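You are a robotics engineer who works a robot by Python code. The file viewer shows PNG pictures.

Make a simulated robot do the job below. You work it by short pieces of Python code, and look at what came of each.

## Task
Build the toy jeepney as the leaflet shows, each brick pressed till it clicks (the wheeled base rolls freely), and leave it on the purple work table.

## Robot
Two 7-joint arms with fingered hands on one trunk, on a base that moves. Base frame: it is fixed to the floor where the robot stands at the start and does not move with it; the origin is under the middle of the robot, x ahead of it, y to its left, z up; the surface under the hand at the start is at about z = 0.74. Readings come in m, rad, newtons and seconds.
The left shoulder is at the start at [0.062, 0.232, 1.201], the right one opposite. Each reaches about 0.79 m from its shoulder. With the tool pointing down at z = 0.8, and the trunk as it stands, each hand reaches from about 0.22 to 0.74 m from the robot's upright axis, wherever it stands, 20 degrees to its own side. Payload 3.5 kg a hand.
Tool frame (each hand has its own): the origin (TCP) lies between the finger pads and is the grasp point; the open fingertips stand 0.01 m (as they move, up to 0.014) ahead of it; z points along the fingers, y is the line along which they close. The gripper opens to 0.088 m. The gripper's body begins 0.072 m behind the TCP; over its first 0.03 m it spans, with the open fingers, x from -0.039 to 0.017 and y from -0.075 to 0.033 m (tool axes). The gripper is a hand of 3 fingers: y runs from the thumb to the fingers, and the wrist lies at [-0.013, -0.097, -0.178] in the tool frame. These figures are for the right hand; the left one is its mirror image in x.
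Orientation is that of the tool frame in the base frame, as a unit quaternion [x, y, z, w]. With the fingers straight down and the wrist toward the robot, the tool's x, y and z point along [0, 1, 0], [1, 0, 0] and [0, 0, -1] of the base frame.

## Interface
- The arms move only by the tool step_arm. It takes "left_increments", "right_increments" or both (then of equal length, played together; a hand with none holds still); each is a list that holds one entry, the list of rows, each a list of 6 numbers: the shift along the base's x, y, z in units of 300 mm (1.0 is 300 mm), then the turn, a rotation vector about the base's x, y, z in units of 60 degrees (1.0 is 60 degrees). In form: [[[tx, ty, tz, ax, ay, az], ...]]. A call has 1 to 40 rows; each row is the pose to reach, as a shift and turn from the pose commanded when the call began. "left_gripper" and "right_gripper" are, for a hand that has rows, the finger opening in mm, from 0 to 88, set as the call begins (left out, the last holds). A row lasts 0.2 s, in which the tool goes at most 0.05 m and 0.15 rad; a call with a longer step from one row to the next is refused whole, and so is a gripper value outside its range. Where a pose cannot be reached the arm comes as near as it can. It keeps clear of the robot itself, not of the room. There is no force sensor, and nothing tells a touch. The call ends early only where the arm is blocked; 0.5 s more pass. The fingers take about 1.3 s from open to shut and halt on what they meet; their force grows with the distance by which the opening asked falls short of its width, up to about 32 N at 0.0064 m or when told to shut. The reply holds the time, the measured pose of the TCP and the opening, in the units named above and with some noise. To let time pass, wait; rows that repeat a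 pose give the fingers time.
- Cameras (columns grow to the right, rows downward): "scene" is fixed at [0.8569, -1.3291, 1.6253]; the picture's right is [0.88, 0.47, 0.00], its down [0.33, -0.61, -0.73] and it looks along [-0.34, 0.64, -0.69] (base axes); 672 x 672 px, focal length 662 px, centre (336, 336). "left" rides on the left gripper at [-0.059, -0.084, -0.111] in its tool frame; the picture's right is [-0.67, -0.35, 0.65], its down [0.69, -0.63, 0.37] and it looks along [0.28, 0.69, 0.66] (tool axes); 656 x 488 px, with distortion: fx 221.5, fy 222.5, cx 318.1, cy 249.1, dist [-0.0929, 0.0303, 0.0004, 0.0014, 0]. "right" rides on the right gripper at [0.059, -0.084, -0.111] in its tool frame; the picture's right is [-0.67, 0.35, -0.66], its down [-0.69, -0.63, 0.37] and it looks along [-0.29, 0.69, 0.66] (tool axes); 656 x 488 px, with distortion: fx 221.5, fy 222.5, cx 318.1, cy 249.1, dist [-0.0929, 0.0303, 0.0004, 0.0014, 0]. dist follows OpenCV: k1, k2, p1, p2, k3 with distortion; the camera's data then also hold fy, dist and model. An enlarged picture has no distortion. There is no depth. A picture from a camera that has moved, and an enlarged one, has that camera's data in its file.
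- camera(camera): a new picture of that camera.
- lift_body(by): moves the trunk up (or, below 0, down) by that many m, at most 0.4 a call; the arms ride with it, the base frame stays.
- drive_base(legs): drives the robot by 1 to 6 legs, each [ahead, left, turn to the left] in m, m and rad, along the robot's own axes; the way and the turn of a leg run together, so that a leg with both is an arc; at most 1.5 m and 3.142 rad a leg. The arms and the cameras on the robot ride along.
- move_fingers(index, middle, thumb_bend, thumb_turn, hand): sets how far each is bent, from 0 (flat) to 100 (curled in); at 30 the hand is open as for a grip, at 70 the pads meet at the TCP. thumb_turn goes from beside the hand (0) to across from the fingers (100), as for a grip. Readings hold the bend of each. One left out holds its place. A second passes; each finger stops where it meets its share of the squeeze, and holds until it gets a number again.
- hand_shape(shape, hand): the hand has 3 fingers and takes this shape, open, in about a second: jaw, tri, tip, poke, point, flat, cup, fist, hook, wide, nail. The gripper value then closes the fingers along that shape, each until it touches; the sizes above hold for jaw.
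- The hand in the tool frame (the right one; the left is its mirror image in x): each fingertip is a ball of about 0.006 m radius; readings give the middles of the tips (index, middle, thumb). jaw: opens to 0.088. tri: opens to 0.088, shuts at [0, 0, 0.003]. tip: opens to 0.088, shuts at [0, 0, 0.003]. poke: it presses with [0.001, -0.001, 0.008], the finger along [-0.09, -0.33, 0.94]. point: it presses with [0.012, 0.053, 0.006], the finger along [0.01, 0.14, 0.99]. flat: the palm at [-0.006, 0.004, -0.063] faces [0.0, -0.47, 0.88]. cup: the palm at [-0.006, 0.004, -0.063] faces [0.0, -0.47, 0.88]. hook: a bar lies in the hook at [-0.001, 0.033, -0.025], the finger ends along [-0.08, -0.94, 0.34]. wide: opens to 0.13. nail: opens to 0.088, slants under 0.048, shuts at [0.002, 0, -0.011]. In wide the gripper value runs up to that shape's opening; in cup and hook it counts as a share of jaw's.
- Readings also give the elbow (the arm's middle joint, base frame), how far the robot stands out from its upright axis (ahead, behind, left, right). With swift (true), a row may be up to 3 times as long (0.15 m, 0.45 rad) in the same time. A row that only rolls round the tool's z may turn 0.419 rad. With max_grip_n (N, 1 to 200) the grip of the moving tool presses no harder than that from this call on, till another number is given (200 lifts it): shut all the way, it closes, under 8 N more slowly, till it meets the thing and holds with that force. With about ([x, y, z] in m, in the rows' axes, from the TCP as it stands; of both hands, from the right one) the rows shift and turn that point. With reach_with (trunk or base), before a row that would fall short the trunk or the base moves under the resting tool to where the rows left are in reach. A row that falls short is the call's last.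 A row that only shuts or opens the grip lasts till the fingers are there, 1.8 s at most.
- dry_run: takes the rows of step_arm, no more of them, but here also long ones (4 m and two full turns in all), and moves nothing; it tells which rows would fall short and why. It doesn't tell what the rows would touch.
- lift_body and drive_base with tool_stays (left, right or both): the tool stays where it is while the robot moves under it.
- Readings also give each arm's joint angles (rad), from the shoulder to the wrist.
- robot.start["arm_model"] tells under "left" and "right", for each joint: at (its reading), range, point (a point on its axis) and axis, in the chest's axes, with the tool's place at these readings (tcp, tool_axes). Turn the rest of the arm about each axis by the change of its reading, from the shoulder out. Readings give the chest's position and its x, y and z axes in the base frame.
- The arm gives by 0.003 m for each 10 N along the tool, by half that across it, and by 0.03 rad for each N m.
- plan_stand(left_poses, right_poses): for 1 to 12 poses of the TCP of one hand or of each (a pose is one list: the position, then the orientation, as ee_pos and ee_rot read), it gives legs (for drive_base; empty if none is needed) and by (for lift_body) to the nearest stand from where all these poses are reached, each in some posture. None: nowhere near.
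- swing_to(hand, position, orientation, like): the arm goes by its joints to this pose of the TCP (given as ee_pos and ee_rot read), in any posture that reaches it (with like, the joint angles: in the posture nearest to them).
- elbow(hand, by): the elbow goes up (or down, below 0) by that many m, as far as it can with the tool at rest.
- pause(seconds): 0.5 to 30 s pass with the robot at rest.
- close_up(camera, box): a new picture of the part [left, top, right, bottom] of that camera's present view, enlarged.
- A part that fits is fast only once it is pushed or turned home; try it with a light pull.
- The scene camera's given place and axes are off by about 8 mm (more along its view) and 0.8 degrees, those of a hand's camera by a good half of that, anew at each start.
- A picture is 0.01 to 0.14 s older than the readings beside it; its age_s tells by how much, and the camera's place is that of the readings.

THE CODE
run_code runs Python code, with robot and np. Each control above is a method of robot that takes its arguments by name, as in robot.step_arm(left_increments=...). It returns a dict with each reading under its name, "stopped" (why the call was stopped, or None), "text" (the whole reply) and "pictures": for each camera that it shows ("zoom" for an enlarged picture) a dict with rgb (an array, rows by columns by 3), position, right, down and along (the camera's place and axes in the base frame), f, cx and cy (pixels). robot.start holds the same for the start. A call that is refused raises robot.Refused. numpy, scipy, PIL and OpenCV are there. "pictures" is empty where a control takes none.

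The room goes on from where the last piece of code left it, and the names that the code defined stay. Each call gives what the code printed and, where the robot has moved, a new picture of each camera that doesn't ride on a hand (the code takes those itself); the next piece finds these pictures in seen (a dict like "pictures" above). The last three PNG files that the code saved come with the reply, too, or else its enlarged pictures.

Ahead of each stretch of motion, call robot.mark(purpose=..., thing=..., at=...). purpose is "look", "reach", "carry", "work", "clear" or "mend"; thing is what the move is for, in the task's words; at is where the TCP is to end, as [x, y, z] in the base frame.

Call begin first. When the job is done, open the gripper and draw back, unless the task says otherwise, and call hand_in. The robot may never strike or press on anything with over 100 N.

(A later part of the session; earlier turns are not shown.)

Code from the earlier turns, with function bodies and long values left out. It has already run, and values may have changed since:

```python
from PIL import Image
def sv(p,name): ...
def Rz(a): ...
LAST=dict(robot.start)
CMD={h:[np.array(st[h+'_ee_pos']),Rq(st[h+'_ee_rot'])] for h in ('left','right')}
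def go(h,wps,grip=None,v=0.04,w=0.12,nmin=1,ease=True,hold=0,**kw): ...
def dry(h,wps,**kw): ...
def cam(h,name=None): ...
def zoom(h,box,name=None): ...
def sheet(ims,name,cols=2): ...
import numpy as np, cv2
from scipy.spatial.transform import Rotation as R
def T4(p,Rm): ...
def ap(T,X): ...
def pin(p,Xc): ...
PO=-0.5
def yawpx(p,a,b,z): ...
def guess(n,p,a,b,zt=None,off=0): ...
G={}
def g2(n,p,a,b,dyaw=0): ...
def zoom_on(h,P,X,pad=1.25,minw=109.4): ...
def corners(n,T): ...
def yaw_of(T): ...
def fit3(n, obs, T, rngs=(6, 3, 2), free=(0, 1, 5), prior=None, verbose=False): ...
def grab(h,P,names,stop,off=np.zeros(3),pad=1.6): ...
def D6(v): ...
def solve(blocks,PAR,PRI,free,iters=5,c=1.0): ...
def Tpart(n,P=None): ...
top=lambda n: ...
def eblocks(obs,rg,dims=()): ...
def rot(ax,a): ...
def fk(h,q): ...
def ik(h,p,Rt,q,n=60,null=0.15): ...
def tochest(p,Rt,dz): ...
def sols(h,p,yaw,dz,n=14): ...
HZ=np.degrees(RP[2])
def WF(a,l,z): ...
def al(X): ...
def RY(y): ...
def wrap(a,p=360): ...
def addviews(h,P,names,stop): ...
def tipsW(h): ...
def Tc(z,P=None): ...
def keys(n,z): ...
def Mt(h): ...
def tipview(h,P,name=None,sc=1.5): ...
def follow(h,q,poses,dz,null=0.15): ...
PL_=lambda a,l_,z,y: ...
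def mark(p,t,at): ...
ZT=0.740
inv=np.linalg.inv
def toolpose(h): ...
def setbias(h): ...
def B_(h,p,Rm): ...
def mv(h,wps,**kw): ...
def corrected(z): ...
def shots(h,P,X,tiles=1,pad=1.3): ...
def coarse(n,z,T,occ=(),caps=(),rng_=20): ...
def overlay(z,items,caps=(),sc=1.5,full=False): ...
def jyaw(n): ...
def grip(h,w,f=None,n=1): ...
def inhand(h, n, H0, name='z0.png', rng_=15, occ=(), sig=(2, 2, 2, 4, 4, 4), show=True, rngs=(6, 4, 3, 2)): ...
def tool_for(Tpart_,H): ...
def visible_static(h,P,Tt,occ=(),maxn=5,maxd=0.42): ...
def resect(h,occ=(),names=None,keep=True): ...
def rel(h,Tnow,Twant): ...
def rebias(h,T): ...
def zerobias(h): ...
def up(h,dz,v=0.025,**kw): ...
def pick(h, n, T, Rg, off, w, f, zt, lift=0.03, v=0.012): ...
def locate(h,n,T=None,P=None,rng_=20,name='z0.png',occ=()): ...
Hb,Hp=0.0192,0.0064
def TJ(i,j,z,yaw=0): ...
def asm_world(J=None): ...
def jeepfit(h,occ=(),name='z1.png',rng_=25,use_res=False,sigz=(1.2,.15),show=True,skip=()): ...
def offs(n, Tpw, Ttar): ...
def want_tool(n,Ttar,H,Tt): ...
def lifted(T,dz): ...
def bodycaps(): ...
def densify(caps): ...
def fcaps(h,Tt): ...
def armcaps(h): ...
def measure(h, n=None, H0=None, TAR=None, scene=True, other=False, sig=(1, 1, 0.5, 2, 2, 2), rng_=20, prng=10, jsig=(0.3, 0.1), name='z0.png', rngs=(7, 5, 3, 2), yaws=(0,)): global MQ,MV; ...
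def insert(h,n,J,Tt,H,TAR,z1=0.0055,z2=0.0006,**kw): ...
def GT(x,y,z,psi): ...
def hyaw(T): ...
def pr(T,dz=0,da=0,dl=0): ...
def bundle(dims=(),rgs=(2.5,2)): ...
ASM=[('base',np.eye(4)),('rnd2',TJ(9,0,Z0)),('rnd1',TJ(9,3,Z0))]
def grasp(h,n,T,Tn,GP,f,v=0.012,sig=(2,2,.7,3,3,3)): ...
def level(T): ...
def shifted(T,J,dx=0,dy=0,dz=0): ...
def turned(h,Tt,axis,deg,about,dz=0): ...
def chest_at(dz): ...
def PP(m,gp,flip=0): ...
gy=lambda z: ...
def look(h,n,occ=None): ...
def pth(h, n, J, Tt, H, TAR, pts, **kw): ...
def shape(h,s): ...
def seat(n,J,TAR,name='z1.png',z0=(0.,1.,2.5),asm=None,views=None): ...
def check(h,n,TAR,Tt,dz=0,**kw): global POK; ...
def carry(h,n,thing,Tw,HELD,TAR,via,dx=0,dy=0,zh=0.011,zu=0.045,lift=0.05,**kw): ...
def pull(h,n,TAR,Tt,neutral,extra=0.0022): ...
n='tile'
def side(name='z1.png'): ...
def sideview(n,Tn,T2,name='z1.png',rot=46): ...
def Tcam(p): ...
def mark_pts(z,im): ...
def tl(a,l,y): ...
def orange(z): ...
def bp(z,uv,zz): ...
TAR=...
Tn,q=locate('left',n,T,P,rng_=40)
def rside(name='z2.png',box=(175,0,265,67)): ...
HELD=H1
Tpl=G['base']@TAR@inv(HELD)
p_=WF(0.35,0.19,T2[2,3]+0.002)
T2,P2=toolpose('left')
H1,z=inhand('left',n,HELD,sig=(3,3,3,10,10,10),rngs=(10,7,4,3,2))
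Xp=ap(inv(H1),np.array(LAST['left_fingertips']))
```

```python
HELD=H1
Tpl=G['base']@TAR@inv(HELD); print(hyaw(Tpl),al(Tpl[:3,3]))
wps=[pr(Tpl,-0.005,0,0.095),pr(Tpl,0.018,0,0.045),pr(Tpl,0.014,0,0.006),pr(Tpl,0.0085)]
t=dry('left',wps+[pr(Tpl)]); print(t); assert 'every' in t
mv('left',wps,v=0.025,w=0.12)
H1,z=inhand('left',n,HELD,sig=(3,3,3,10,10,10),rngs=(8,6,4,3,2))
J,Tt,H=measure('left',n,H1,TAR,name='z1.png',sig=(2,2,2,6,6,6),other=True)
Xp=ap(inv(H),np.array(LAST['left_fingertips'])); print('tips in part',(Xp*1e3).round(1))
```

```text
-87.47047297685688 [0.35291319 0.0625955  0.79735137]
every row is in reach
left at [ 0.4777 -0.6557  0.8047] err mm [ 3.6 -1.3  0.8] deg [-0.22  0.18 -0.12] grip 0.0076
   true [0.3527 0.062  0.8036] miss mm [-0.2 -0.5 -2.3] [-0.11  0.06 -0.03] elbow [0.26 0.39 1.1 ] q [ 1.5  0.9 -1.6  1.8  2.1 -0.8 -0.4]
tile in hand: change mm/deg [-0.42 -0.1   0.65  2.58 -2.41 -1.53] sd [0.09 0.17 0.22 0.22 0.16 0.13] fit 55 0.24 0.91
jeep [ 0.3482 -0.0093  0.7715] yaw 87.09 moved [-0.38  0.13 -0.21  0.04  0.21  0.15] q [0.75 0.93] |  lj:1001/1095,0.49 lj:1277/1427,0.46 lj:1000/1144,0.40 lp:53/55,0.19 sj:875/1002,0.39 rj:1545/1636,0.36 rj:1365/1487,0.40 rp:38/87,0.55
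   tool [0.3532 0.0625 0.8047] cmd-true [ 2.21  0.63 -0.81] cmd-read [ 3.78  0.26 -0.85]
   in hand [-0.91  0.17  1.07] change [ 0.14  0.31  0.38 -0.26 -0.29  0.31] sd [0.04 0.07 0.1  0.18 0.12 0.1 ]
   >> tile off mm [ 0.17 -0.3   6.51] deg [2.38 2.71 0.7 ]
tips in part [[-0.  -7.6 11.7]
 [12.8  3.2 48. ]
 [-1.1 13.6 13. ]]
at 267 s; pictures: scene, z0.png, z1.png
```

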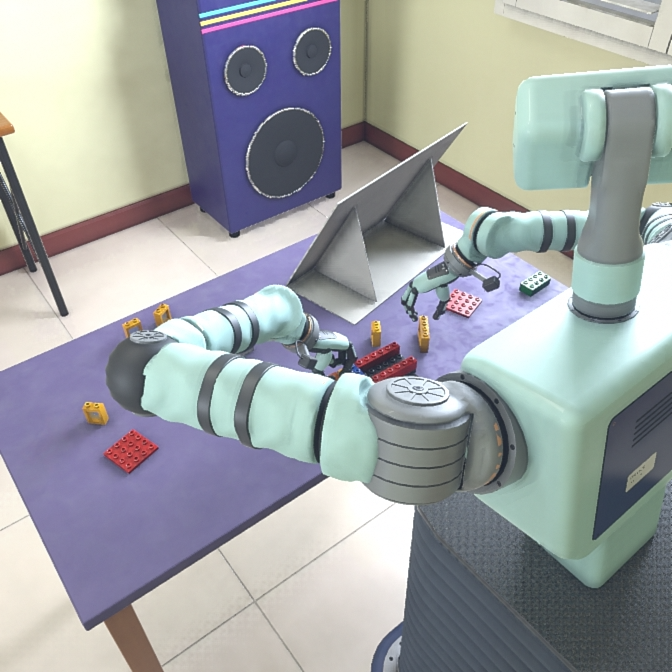

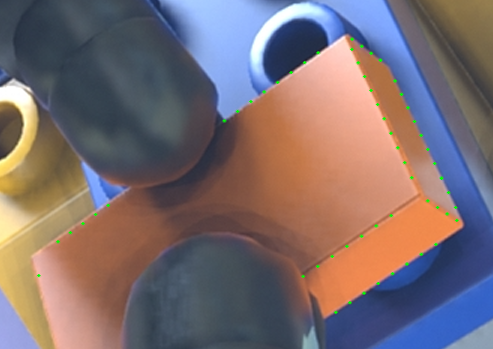

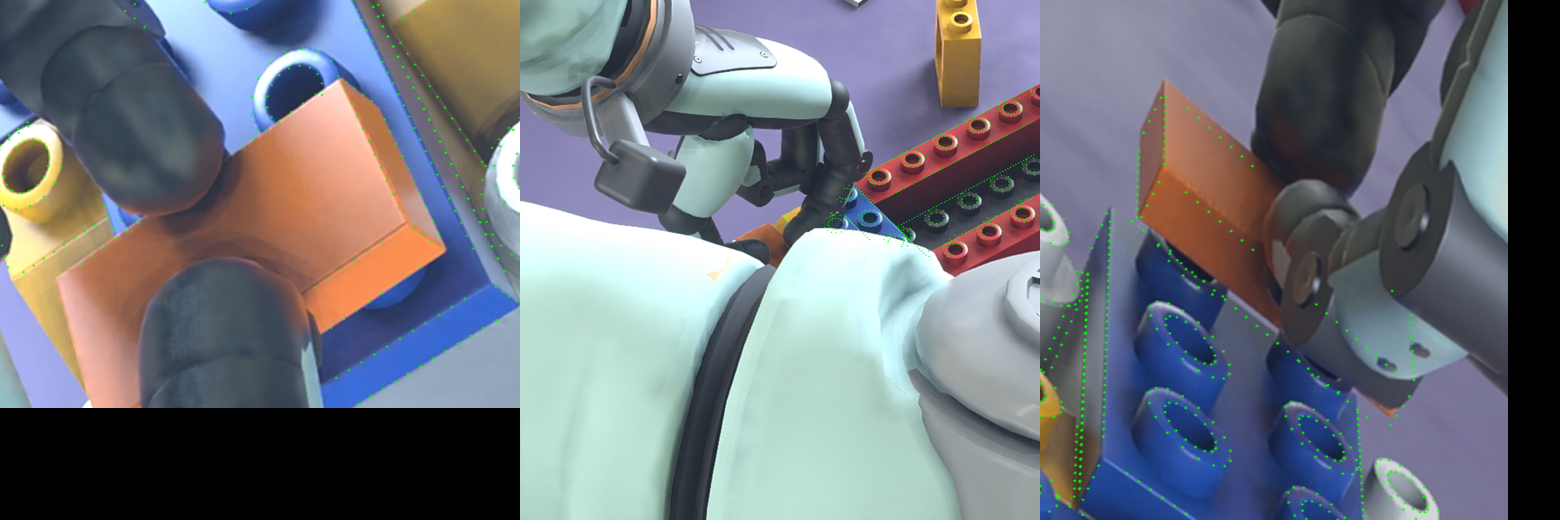

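```python
pth('left',n,J,Tt,H,TAR,[(0,0,5.6,0,0,0,2),(0,0,2.0,0,0,0,3)])
H1,z=inhand('left',n,H,sig=(2,2,2,6,6,6),rngs=(8,6,4,3,2))
J,Tt,H=measure('left',n,H1,TAR,name='z1.png',sig=(2,2,2,6,6,6),other=True)
Xp=ap(inv(H),np.array(LAST['left_fingertips'])); print('tips in part',(Xp*1e3).round(1))
```

```text
grip 0.0076 q [ 1.46  0.95 -1.59  1.82  2.09 -0.71 -0.44]
tile in hand: change mm/deg [-0.15 -0.4  -0.47  0.28 -0.08  0.06] sd [0.09 0.17 0.23 0.22 0.17 0.13] fit 55 0.27 0.91
jeep [ 0.3482 -0.0086  0.7715] yaw 87.08 moved [-0.01  0.68 -0.2   0.02  0.2  -0.01] q [0.73 0.91] |  lj:994/1098,0.46 lj:1303/1431,0.45 lj:1065/1182,0.40 lp:52/54,0.24 sj:944/1087,0.37 rj:1552/1633,0.36 rj:1362/1464,0.40 rp:39/93,0.47
   tool [0.3532 0.0628 0.8009] cmd-true [ 1.98  0.59 -1.48] cmd-read [ 2.7   1.1  -2.42]
   in hand [-0.83  0.33  1.36] change [ 0.26  0.56  0.76 -0.3  -0.44  0.41] sd [0.04 0.07 0.1  0.17 0.13 0.1 ]
   >> tile off mm [ 0.33 -0.81  2.4 ] deg [-0.21  0.51 -0.29]
tips in part [[-0.1 -7.4 12. ]
 [12.3  3.4 48.4]
 [-1.4 13.7 13.4]]
at 269 s; pictures: scene, z0.png, z1.png
```

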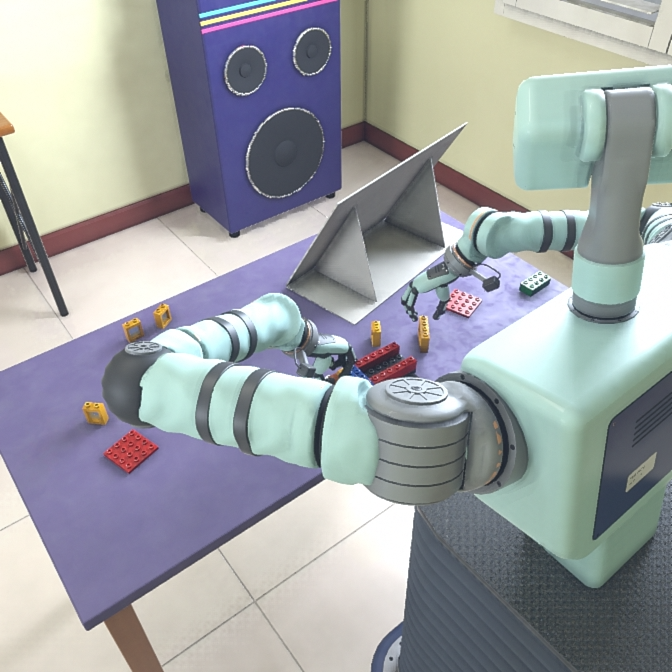

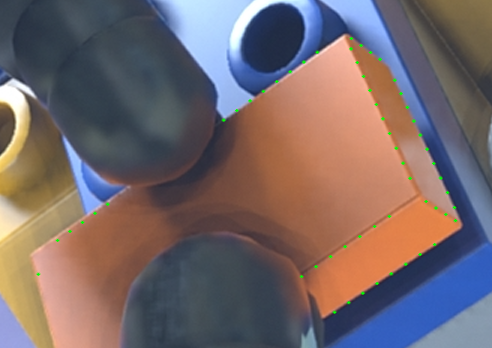

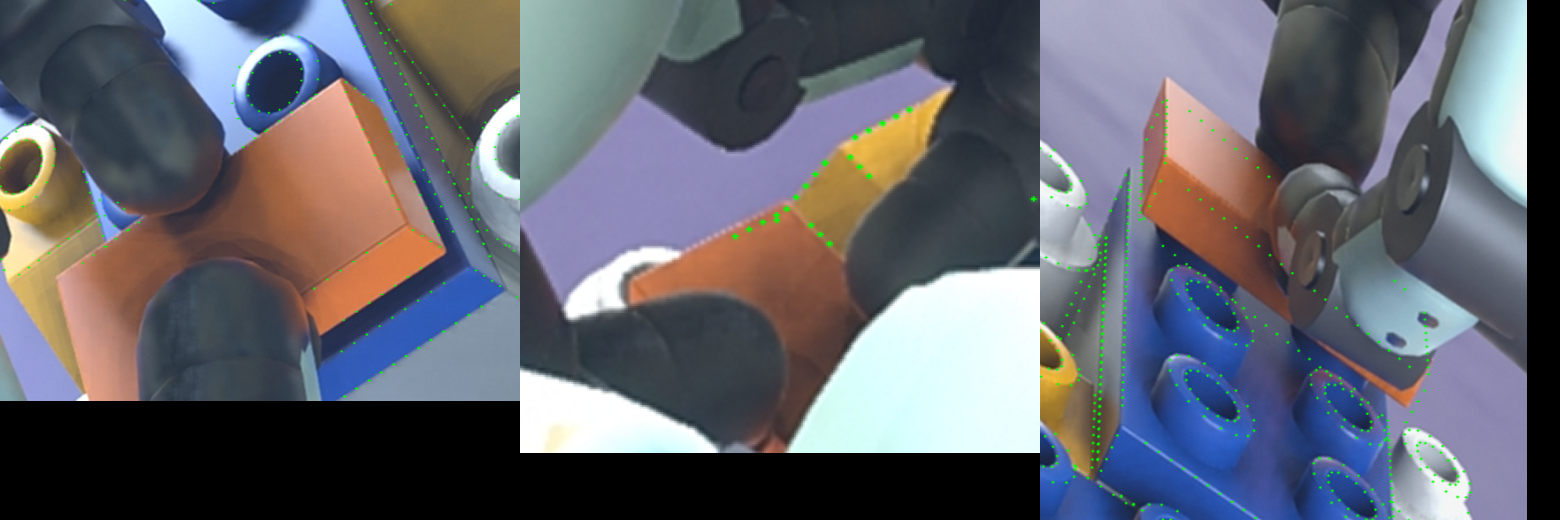

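```python
mark('work','orange tile',Tt[:3,3]-[0,0,0.003])
up('left',-0.0062,v=0.0016,ease=False)
J,Tt,H=check('left',n,TAR,Tt,dz=0.0005,other=True,jsig=(1.5,2.5))
Xp=ap(inv(H),np.array(LAST['left_fingertips'])); print('tips in part',(Xp*1e3).round(1))
```

```text
left at [ 0.4768 -0.6545  0.7962] err mm [2.6 0.3 3. ] deg [-0.03  0.    0.08] grip 0.0081
jeep [ 0.3485 -0.008   0.771 ] yaw 87.05 moved [ 0.33  0.66 -0.74  0.02  0.38 -0.04] q [0.71 0.89] |  lj:1002/1120,0.45 lj:1276/1454,0.42 lj:1046/1218,0.40 lp:52/55,0.13 sj:943/1078,0.30 rj:1537/1632,0.38 rj:1336/1462,0.38 rp:55/70,0.33
   tool [0.3538 0.0634 0.7963] cmd-true [ 1.41  0.03 -3.15] cmd-read [ 2.27  1.35 -3.02]
   in hand [-1.37 -0.61 -0.15] change [ 0.37 -0.3   1.18  0.37 -1.18  0.19] sd [0.04 0.07 0.09 0.13 0.12 0.1 ]
   SEAT tile z -0.03 xy [0.01 0.04] tilt [ 0.29  0.84 -0.09] corners [ 0.17  0.25 -0.3  -0.22] fit 95 109 0.26
tips in part [[ 0.2 -8.3 10.5]
 [12.4  2.8 47. ]
 [-1.  12.9 11.7]]
at 270 s; pictures: scene, z0.png, z1.png
```

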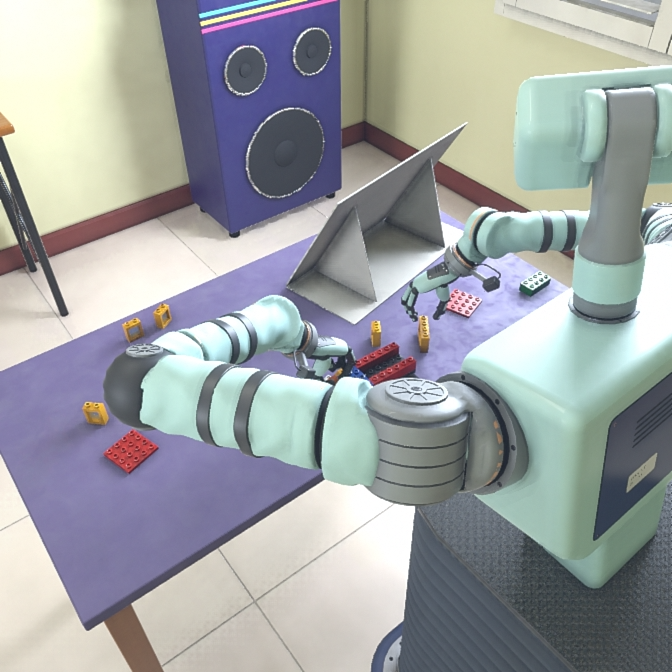

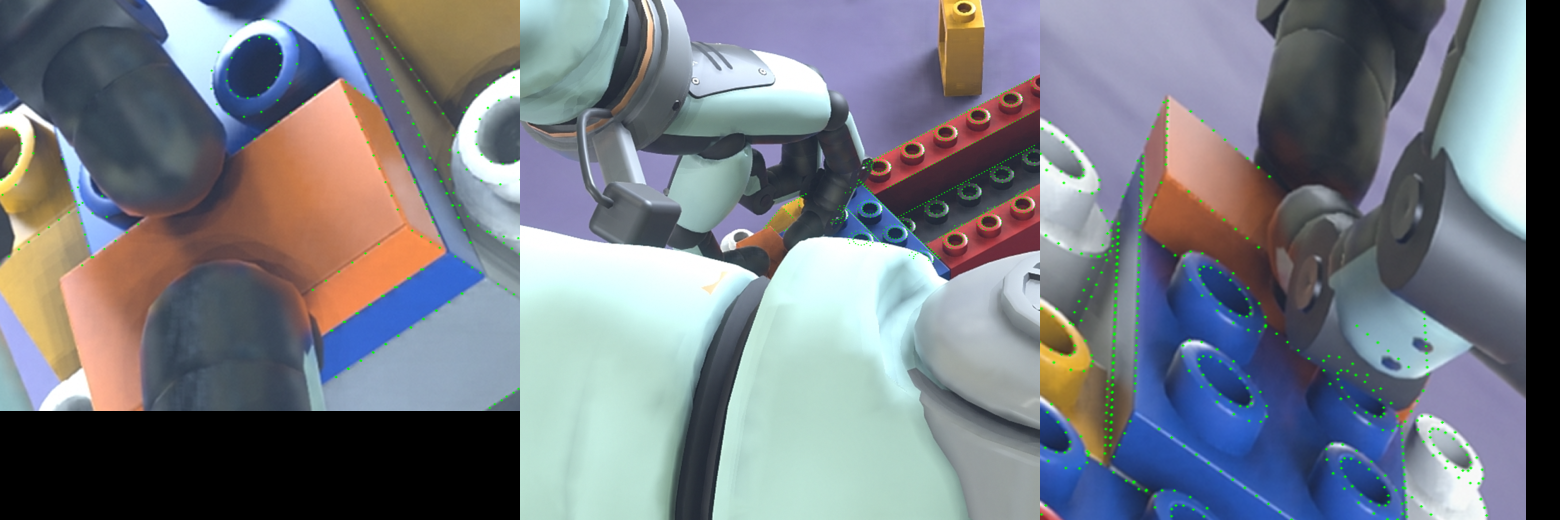

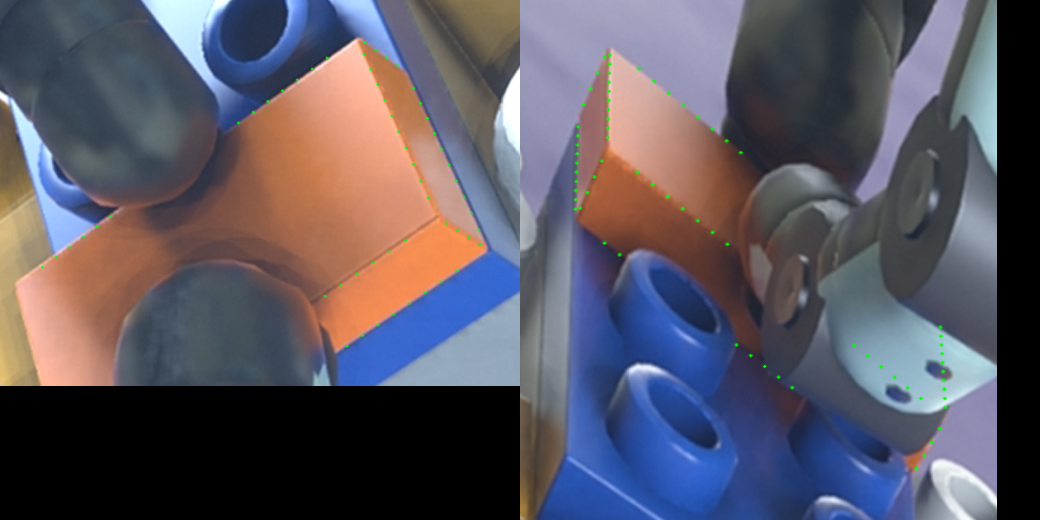

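```python
p0,R0=CMD['left']
go('left',[(p0+[0,0,-0.0018],R0)],v=0.001,ease=False)
J,Tt,H=check('left',n,TAR,Tt,other=True,jsig=(1.5,2.5),name=None) if False else check('left',n,TAR,Tt,other=True,jsig=(1.5,2.5))
up('left',0.0072,v=0.003,ease=False)
J,Tt,H=check('left',n,TAR,Tt,other=True,jsig=(2,3))
Xp=ap(inv(H),np.array(LAST['left_fingertips'])); print('tips in part',(Xp*1e3).round(1))
```

```text
left at [ 0.4764 -0.655   0.7966] err mm [ 2.2 -0.2  5.2] deg [ 0.08 -0.02  0.09] grip 0.0086
jeep [ 0.3484 -0.0084  0.7711] yaw 87.04 moved [-0.17 -0.49 -0.64  0.03  0.4  -0.01] q [0.73 0.89] |  lj:1018/1112,0.45 lj:1278/1441,0.43 lj:1026/1174,0.39 lp:52/55,0.14 sj:932/1081,0.31 rj:1598/1684,0.37 rj:1320/1445,0.39 rp:52/72,0.21
   tool [0.3536 0.0628 0.7962] cmd-true [ 1.57  0.68 -4.77] cmd-read [ 2.1   0.73 -5.22]
   in hand [-1.4  -0.76 -0.39] change [-0.86 -0.14  0.11  0.21 -1.15  0.26] sd [0.04 0.07 0.09 0.13 0.13 0.1 ]
   SEAT tile z -0.09 xy [0.01 0.04] tilt [ 0.12  0.8  -0.11] corners [ 0.12  0.15 -0.33 -0.29] fit 92 103 0.21
left at [ 0.4765 -0.6553  0.8007] err mm [ 2.3 -0.5  2.1] deg [-0.03  0.    0.08] grip 0.0076
jeep [ 0.3485 -0.0081  0.7721] yaw 87.14 moved [0.13 0.35 0.41 1.13 0.33 0.1 ] q [0.71 0.4 ] |  lj:1015/1111,0.46 lj:1291/1439,0.45 lj:980/1130,0.40 lp:25/50,0.39 sj:884/1007,0.29 rj:1541/1639,0.36 rj:1353/1487,0.39 rp:45/62,0.51
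   tool [0.3535 0.0627 0.7993] cmd-true [ 1.68  0.74 -0.68] cmd-read [ 2.31  0.49 -2.12]
   in hand [-0.42 -3.57  1.62] change [-0.82 -2.07 -1.12  1.57 -1.79  0.35] sd [0.04 0.07 0.1  0.17 0.15 0.14]
   SEAT tile z 0.04 xy [ 0.04 -0.01] tilt [ 0.12  0.29 -0.1 ] corners [ 0.1   0.14 -0.06 -0.03] fit 93 111 0.33
tips in part [[-0.4 -8.2 10.9]
 [12.8  3.5 47.1]
 [-0.9 13.1 11.8]]
at 271 s; pictures: scene, z0.png, z1.png
```

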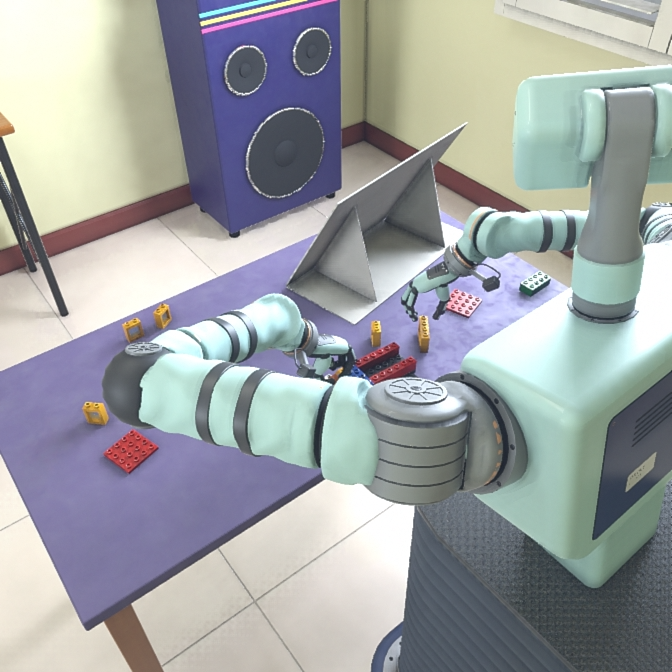

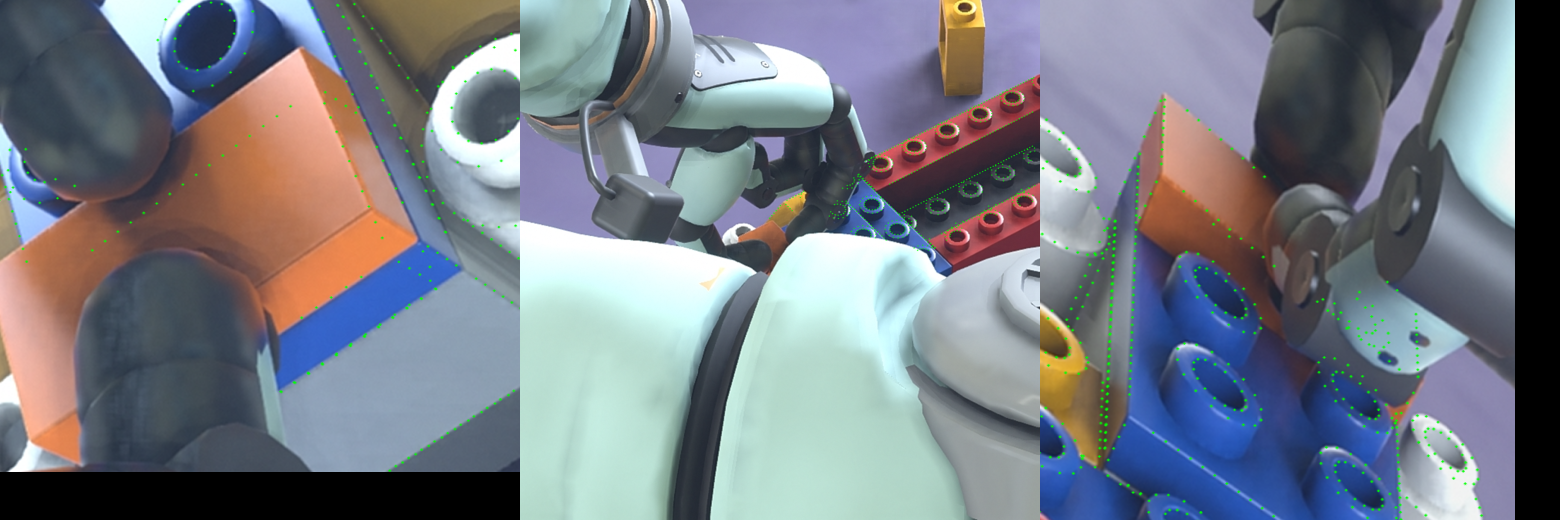

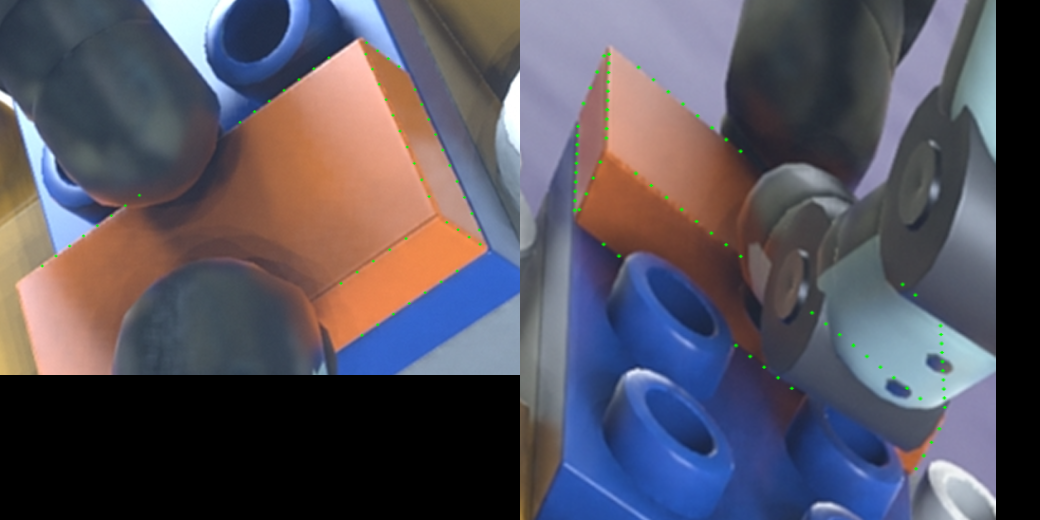

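```python
ASM.append((n,TAR))
pe=WF(0.41,0.20,0.835)
mark('clear','orange tile',pe)
up('left',-0.0022,v=0.003,ease=False)
grip('left',22,14)
p0,R0=CMD['left']
go('left',[(p0+[0,0,0.028],R0),(pe,RY(-85))],v=0.035)
print({k:LAST[k] for k in LAST if 'out' in k or 'stand' in k or 'chest' in k})
T,Tn=look('right','shield')
z=shots('right',toolpose('right')[1],corners('shield',Tn),pad=1.0); sv(z,'z1.png')
```

```text
left at [ 0.4775 -0.6553  0.7982] err mm [ 3.3 -0.5  1.8] deg [-0.03  0.    0.08] grip 0.0075
grip 0.0244 tips [[-0.0011, 0.0198, -0.0105], [0.0074, -0.0034, -0.0402], [-0.002, -0.0184, -0.0116]] bend [68.0, 93.0, 50.0, 100.0] t 272.5
left at [ 0.3717 -0.7574  0.835 ] err mm [1.7 1.3 0. ] deg [-0.17 -0.32  0.05] grip 0.0227
{'stands out': [0.551, 0.244, 0.538, 0.548], 'chest position': [0.8734, -0.7589, 1.1164], 'chest axes': [[-0.9039, 0.3881, -0.1797], [-0.3945, -0.9189, 0.0], [-0.1652, 0.0709, 0.9837]], "left joints allow a turn about the tool's z of": [3.84, -0.349], "right joints allow a turn about the tool's z of": [1.571, -4.538]}
shield at [ 0.3807 -0.1696  0.74  ] yaw 140.59 moved mm [1.1 0.7] 0.45 fit [266.     0.34   0.89]
resect ['shield', 'win4'] res [0.27, 0.24] sd [0.07 0.12 0.11 0.04 0.03 0.02]
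   true [ 0.3797 -0.171   0.8058] | cam-true [ 1.6  0.8 -0.9] | read-true [0.5 1.7 0. ] | cmd-true [ 2.7  1.8 -2.3] rot [-0.01 -0.12 -0.02]
shield at [ 0.3795 -0.1702  0.74  ] yaw 140.22 moved mm [-0.  0.] 0.08 fit [262.     0.25   0.98]
at 274 s; pictures: scene, z0.png, z1.png
```

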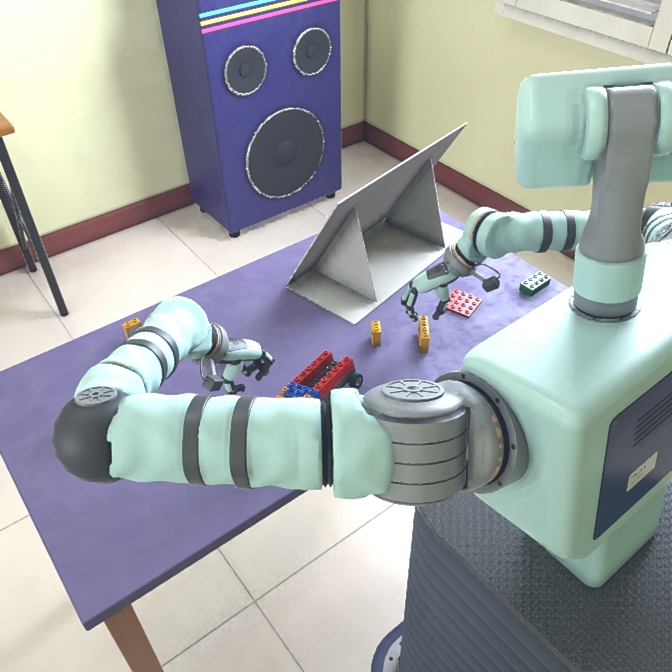

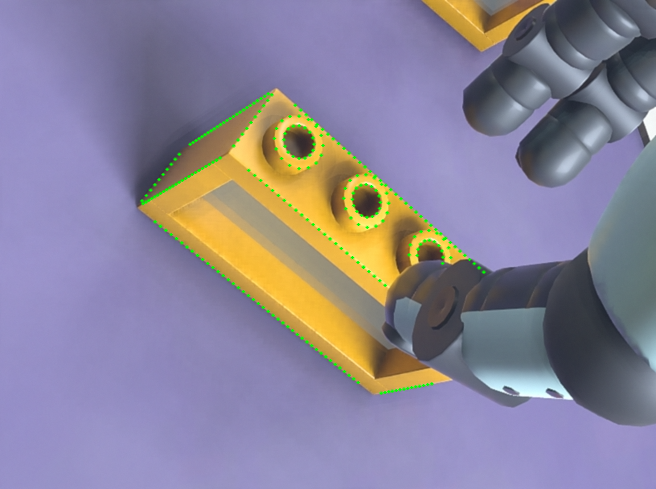

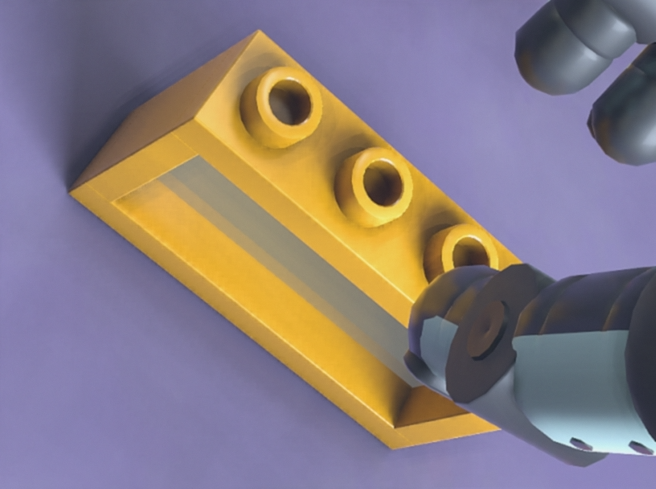

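```python
pl=cam('left','z0.png'); pz=cam('right','z1.png')
Ps=dict(cam('scene'),cam='scene'); zs=zoom_on('scene',Ps,np.array([WF(0.28,-0.05,ZT),WF(0.42,0.25,ZT)]),1.1); sv(zs,'z2.png')
```

```text
at 274 s; pictures: z0.png, z1.png, z2.png
```

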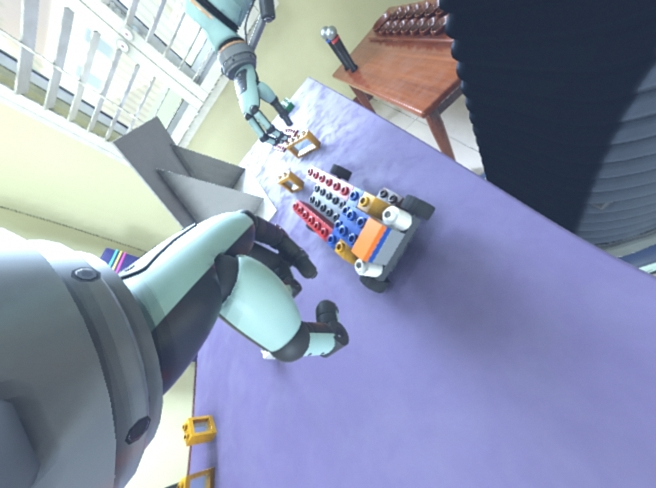

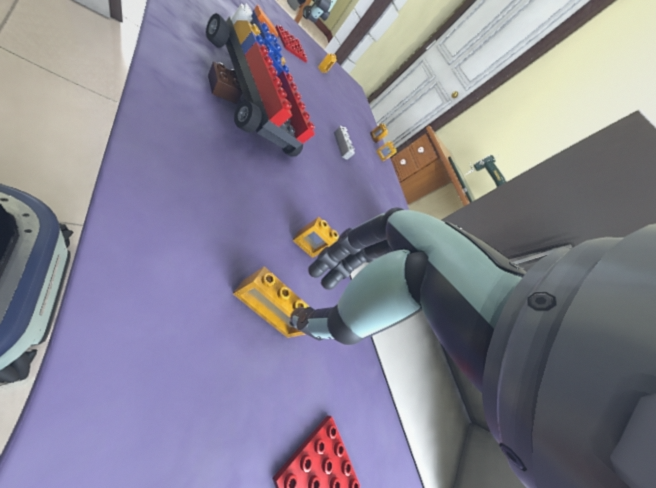

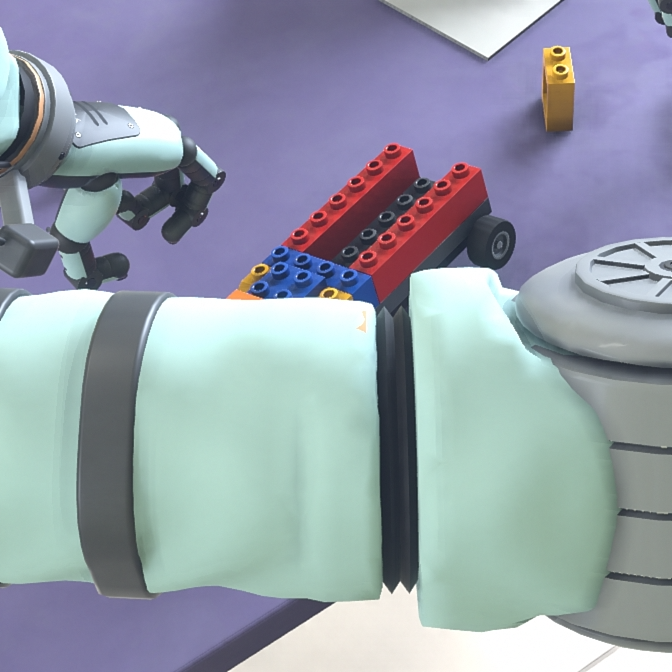

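```python
zr=dict(zoom('right',[170,0,380,160]),cam='right'); Image.fromarray(zr['rgb']).resize((1312,int(1312*zr['rgb'].shape[0]/zr['rgb'].shape[1])),Image.BICUBIC).save('z0.png')
zl=dict(zoom('left',[270,150,470,300]),cam='left'); Image.fromarray(zl['rgb']).resize((1312,int(1312*zl['rgb'].shape[0]/zl['rgb'].shape[1])),Image.BICUBIC).save('z1.png')
print(zr['rgb'].shape,zl['rgb'].shape)
import linecache
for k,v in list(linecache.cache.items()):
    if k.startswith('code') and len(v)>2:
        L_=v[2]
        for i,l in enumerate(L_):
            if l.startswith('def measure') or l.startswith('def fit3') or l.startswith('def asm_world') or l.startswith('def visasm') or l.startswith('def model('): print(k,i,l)
```

```text
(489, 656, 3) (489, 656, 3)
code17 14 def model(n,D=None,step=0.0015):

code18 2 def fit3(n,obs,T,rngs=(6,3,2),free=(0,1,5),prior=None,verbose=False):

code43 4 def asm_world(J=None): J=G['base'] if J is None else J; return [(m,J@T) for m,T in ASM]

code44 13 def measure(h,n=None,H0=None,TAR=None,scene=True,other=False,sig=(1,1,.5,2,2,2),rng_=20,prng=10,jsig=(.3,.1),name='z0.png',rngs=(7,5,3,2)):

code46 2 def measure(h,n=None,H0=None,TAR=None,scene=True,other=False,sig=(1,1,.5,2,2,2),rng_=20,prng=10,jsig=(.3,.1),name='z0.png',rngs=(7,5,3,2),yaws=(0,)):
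at 274 s; pictures: z0.png, z1.png
```

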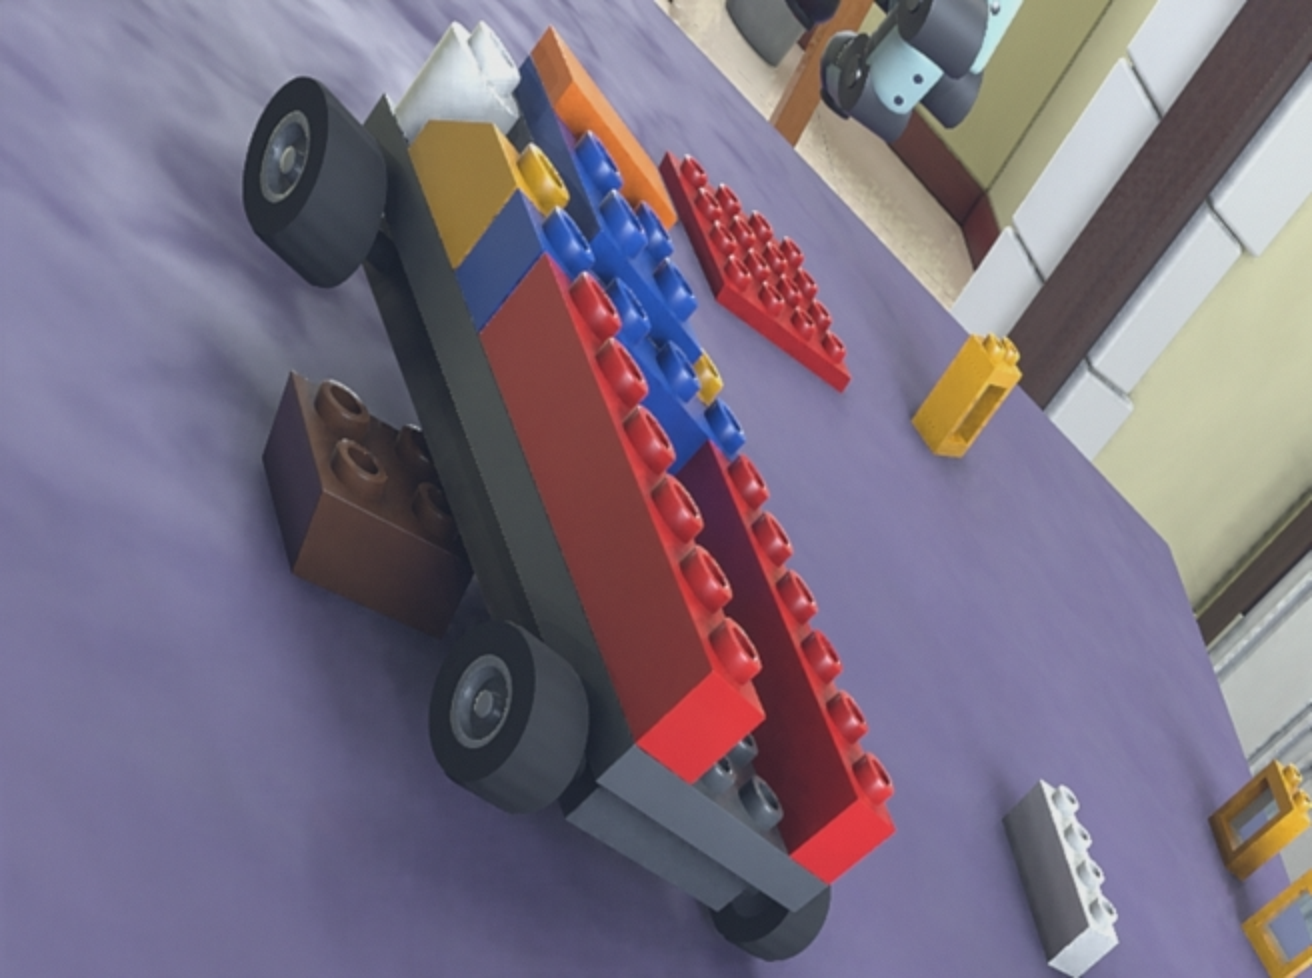

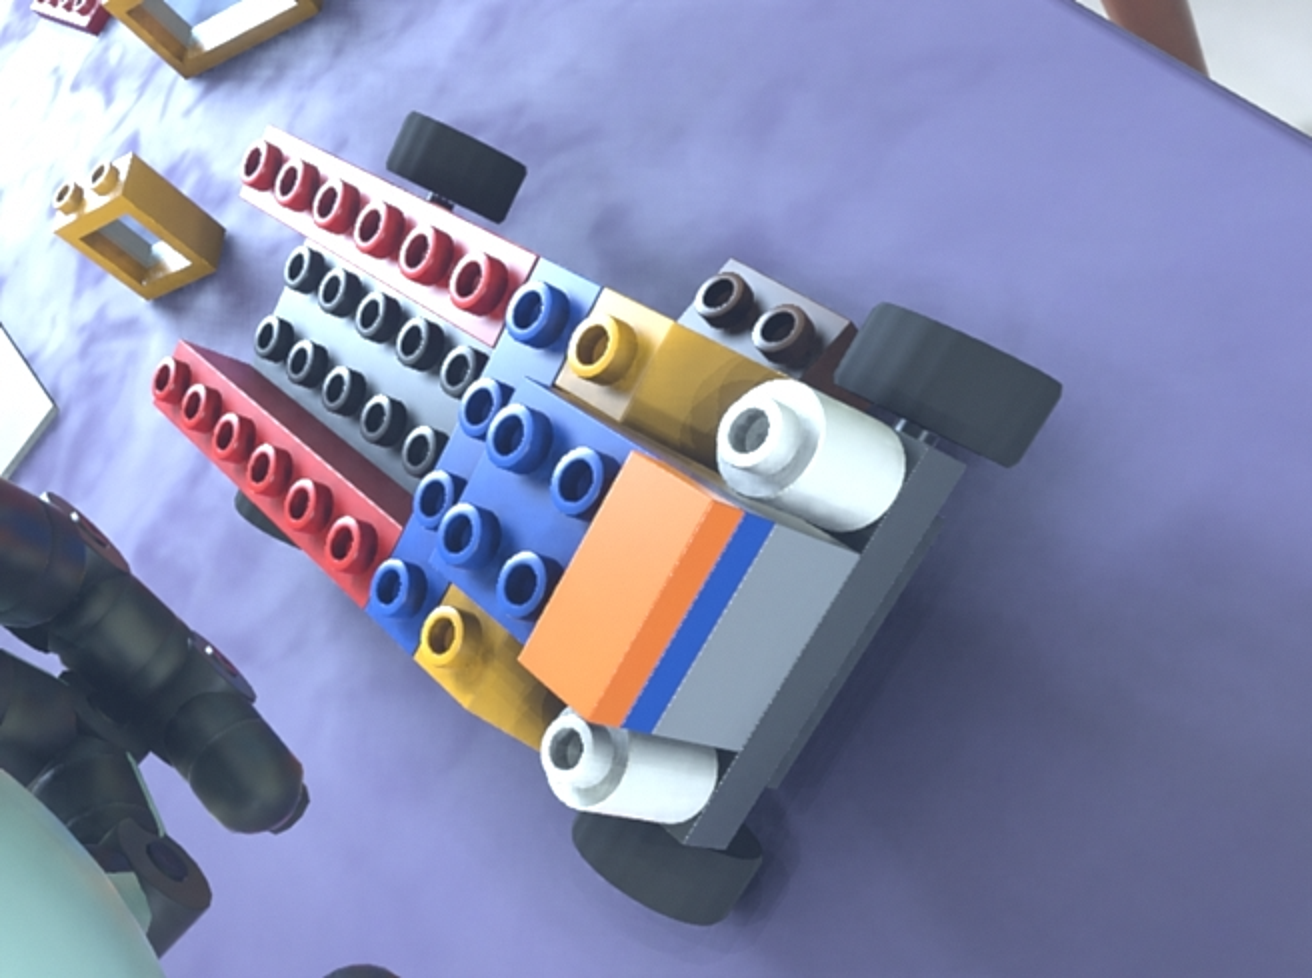

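```python
zs_=Hb+0.0042
P3=[];P2_=[]
for i,u in zip(range(6),[(256,163),(292,181),(331,202),(375,227),(422,255),(478,283)]): P3.append([(i-4.5)*.016,.024,zs_]); P2_.append(u)
for i,u in zip(range(6),[(166,379),(196,404),(228,433),(262,468),(302,506),(345,543)]): P3.append([(i-4.5)*.016,-.024,zs_]); P2_.append(u)
P3+= [[.072,.024,zs_],[.072,-.024,zs_],[.080,.032,0],[.080,-.032,0]]; P2_+=[(752,432),(568,749),(937,449),(687,845)]
P3=np.array(P3); uv=np.array(P2_)/2.-0.25
K=np.array([[zl['f'],0,zl['cx']+PO],[0,zl['f'],zl['cy']+PO],[0,0,1]])
ok,rv,tv=cv2.solvePnP(P3,uv,K,None,flags=cv2.SOLVEPNP_SQPNP)
Jn=Tc(zl)@T4(tv.ravel(),cv2.Rodrigues(rv)[0])
print(np.abs(pin(zl,ap(inv(Tc(zl))@Jn,P3))-uv).max(), al(Jn[:3,3]), np.degrees(R.from_matrix(Rz(-HZ)@Jn[:3,:3]).as_euler('ZYX')))
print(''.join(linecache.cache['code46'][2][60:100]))
```

```text
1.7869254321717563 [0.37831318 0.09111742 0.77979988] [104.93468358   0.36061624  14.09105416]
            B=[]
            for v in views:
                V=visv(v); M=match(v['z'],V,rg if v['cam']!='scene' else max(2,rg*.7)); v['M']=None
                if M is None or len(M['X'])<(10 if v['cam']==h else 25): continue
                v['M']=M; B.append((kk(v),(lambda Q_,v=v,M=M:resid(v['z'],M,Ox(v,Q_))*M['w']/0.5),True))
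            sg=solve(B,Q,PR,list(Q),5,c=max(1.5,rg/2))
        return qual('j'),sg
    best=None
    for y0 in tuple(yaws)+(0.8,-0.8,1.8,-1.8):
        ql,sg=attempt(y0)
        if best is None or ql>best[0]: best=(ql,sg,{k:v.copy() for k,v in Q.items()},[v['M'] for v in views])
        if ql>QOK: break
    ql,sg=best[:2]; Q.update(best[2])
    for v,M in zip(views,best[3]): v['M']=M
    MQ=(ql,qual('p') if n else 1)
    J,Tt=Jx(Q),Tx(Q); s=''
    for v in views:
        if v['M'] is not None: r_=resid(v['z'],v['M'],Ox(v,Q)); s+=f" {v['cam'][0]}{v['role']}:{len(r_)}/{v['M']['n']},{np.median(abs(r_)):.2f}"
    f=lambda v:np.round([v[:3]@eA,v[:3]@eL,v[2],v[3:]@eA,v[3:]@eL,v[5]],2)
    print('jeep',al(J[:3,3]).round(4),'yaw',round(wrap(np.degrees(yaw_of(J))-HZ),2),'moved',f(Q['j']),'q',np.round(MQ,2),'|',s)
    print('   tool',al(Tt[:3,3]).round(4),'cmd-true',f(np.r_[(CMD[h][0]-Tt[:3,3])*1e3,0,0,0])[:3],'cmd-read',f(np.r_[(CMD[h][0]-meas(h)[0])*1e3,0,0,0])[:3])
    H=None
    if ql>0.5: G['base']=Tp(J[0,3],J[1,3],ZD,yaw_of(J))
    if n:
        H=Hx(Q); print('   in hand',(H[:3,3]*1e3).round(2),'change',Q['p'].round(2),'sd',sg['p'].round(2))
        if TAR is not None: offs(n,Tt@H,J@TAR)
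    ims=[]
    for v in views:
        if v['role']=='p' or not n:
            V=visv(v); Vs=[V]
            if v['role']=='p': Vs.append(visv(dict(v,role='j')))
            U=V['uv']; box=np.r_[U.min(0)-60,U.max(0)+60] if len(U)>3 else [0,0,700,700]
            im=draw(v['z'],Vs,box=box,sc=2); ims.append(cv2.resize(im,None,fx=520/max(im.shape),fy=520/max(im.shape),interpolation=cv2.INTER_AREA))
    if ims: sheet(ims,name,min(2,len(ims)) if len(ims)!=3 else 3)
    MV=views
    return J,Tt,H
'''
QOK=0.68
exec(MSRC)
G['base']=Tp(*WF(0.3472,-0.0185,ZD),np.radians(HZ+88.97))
at 274 s; pictures: none, as the robot has not moved
```

```python
J_old=G['base'].copy()
G['base']=Jn
J,Tt,_=measure('left',None,None,None,other=True,jsig=(3,3),name='z0.png')
Jt=J.copy(); G['base']=Jt
print(np.degrees(R.from_matrix(Rz(-HZ)@Jt[:3,:3]).as_euler('ZYX')))
Tl,Pl=toolpose('left'); Tr,Pr=toolpose('right')
occ=asm_world(Jt)
print('brown was',al(G['brown'][:3,3]),wrap(np.degrees(yaw_of(G['brown']))-HZ))
zb1=shots('left',Pl,corners('brown',G['brown']),pad=1.6); zb2=shots('right',Pr,corners('brown',G['brown']),pad=1.6)
Tb=coarse('brown',zb2,G['brown'],occ,[],40)
Tb,q=fit3('brown',[(zb1,Tc(zb1),occ,[]),(zb2,Tc(zb2),occ,[])],Tb,rngs=(8,6,4,3,2)); print(al(Tb[:3,3]),wrap(np.degrees(yaw_of(Tb))-HZ),q)
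sheet([overlay(zb1,[('brown',Tb)],[],sc=1,full=True),overlay(zb2,[('brown',Tb)],[],sc=1,full=True)],'z1.png',2)
print('brown in jeep',(inv(Jt)@Tb)[:3,3].round(4))
```

```text
jeep [0.3811 0.0926 0.7804] yaw 105.04 moved [2.81 1.47 0.57 0.21 0.56 0.11] q [0.81 1.  ] |  lj:1291/1340,0.51 lj:1717/1811,0.47 lj:1807/1896,0.40 sj:1049/1073,0.33 rj:1139/1222,0.37 rj:1316/1425,0.40
   tool [0.4094 0.1992 0.8342] cmd-true [0.62 0.84 0.79] cmd-read [1.09 1.89 0.  ]
[105.044362     0.01057343  14.57955032]
brown was [0.34448406 0.09810512 0.7399863 ] -78.86084314662574
[0.34175257 0.09798427 0.7399863 ] -78.76046804595786 (251, 0.48084667225495403, 0.8007968127490039)
brown in jeep [ 0.0154  0.0253 -0.0483]
at 274 s; pictures: z0.png, z1.png
```

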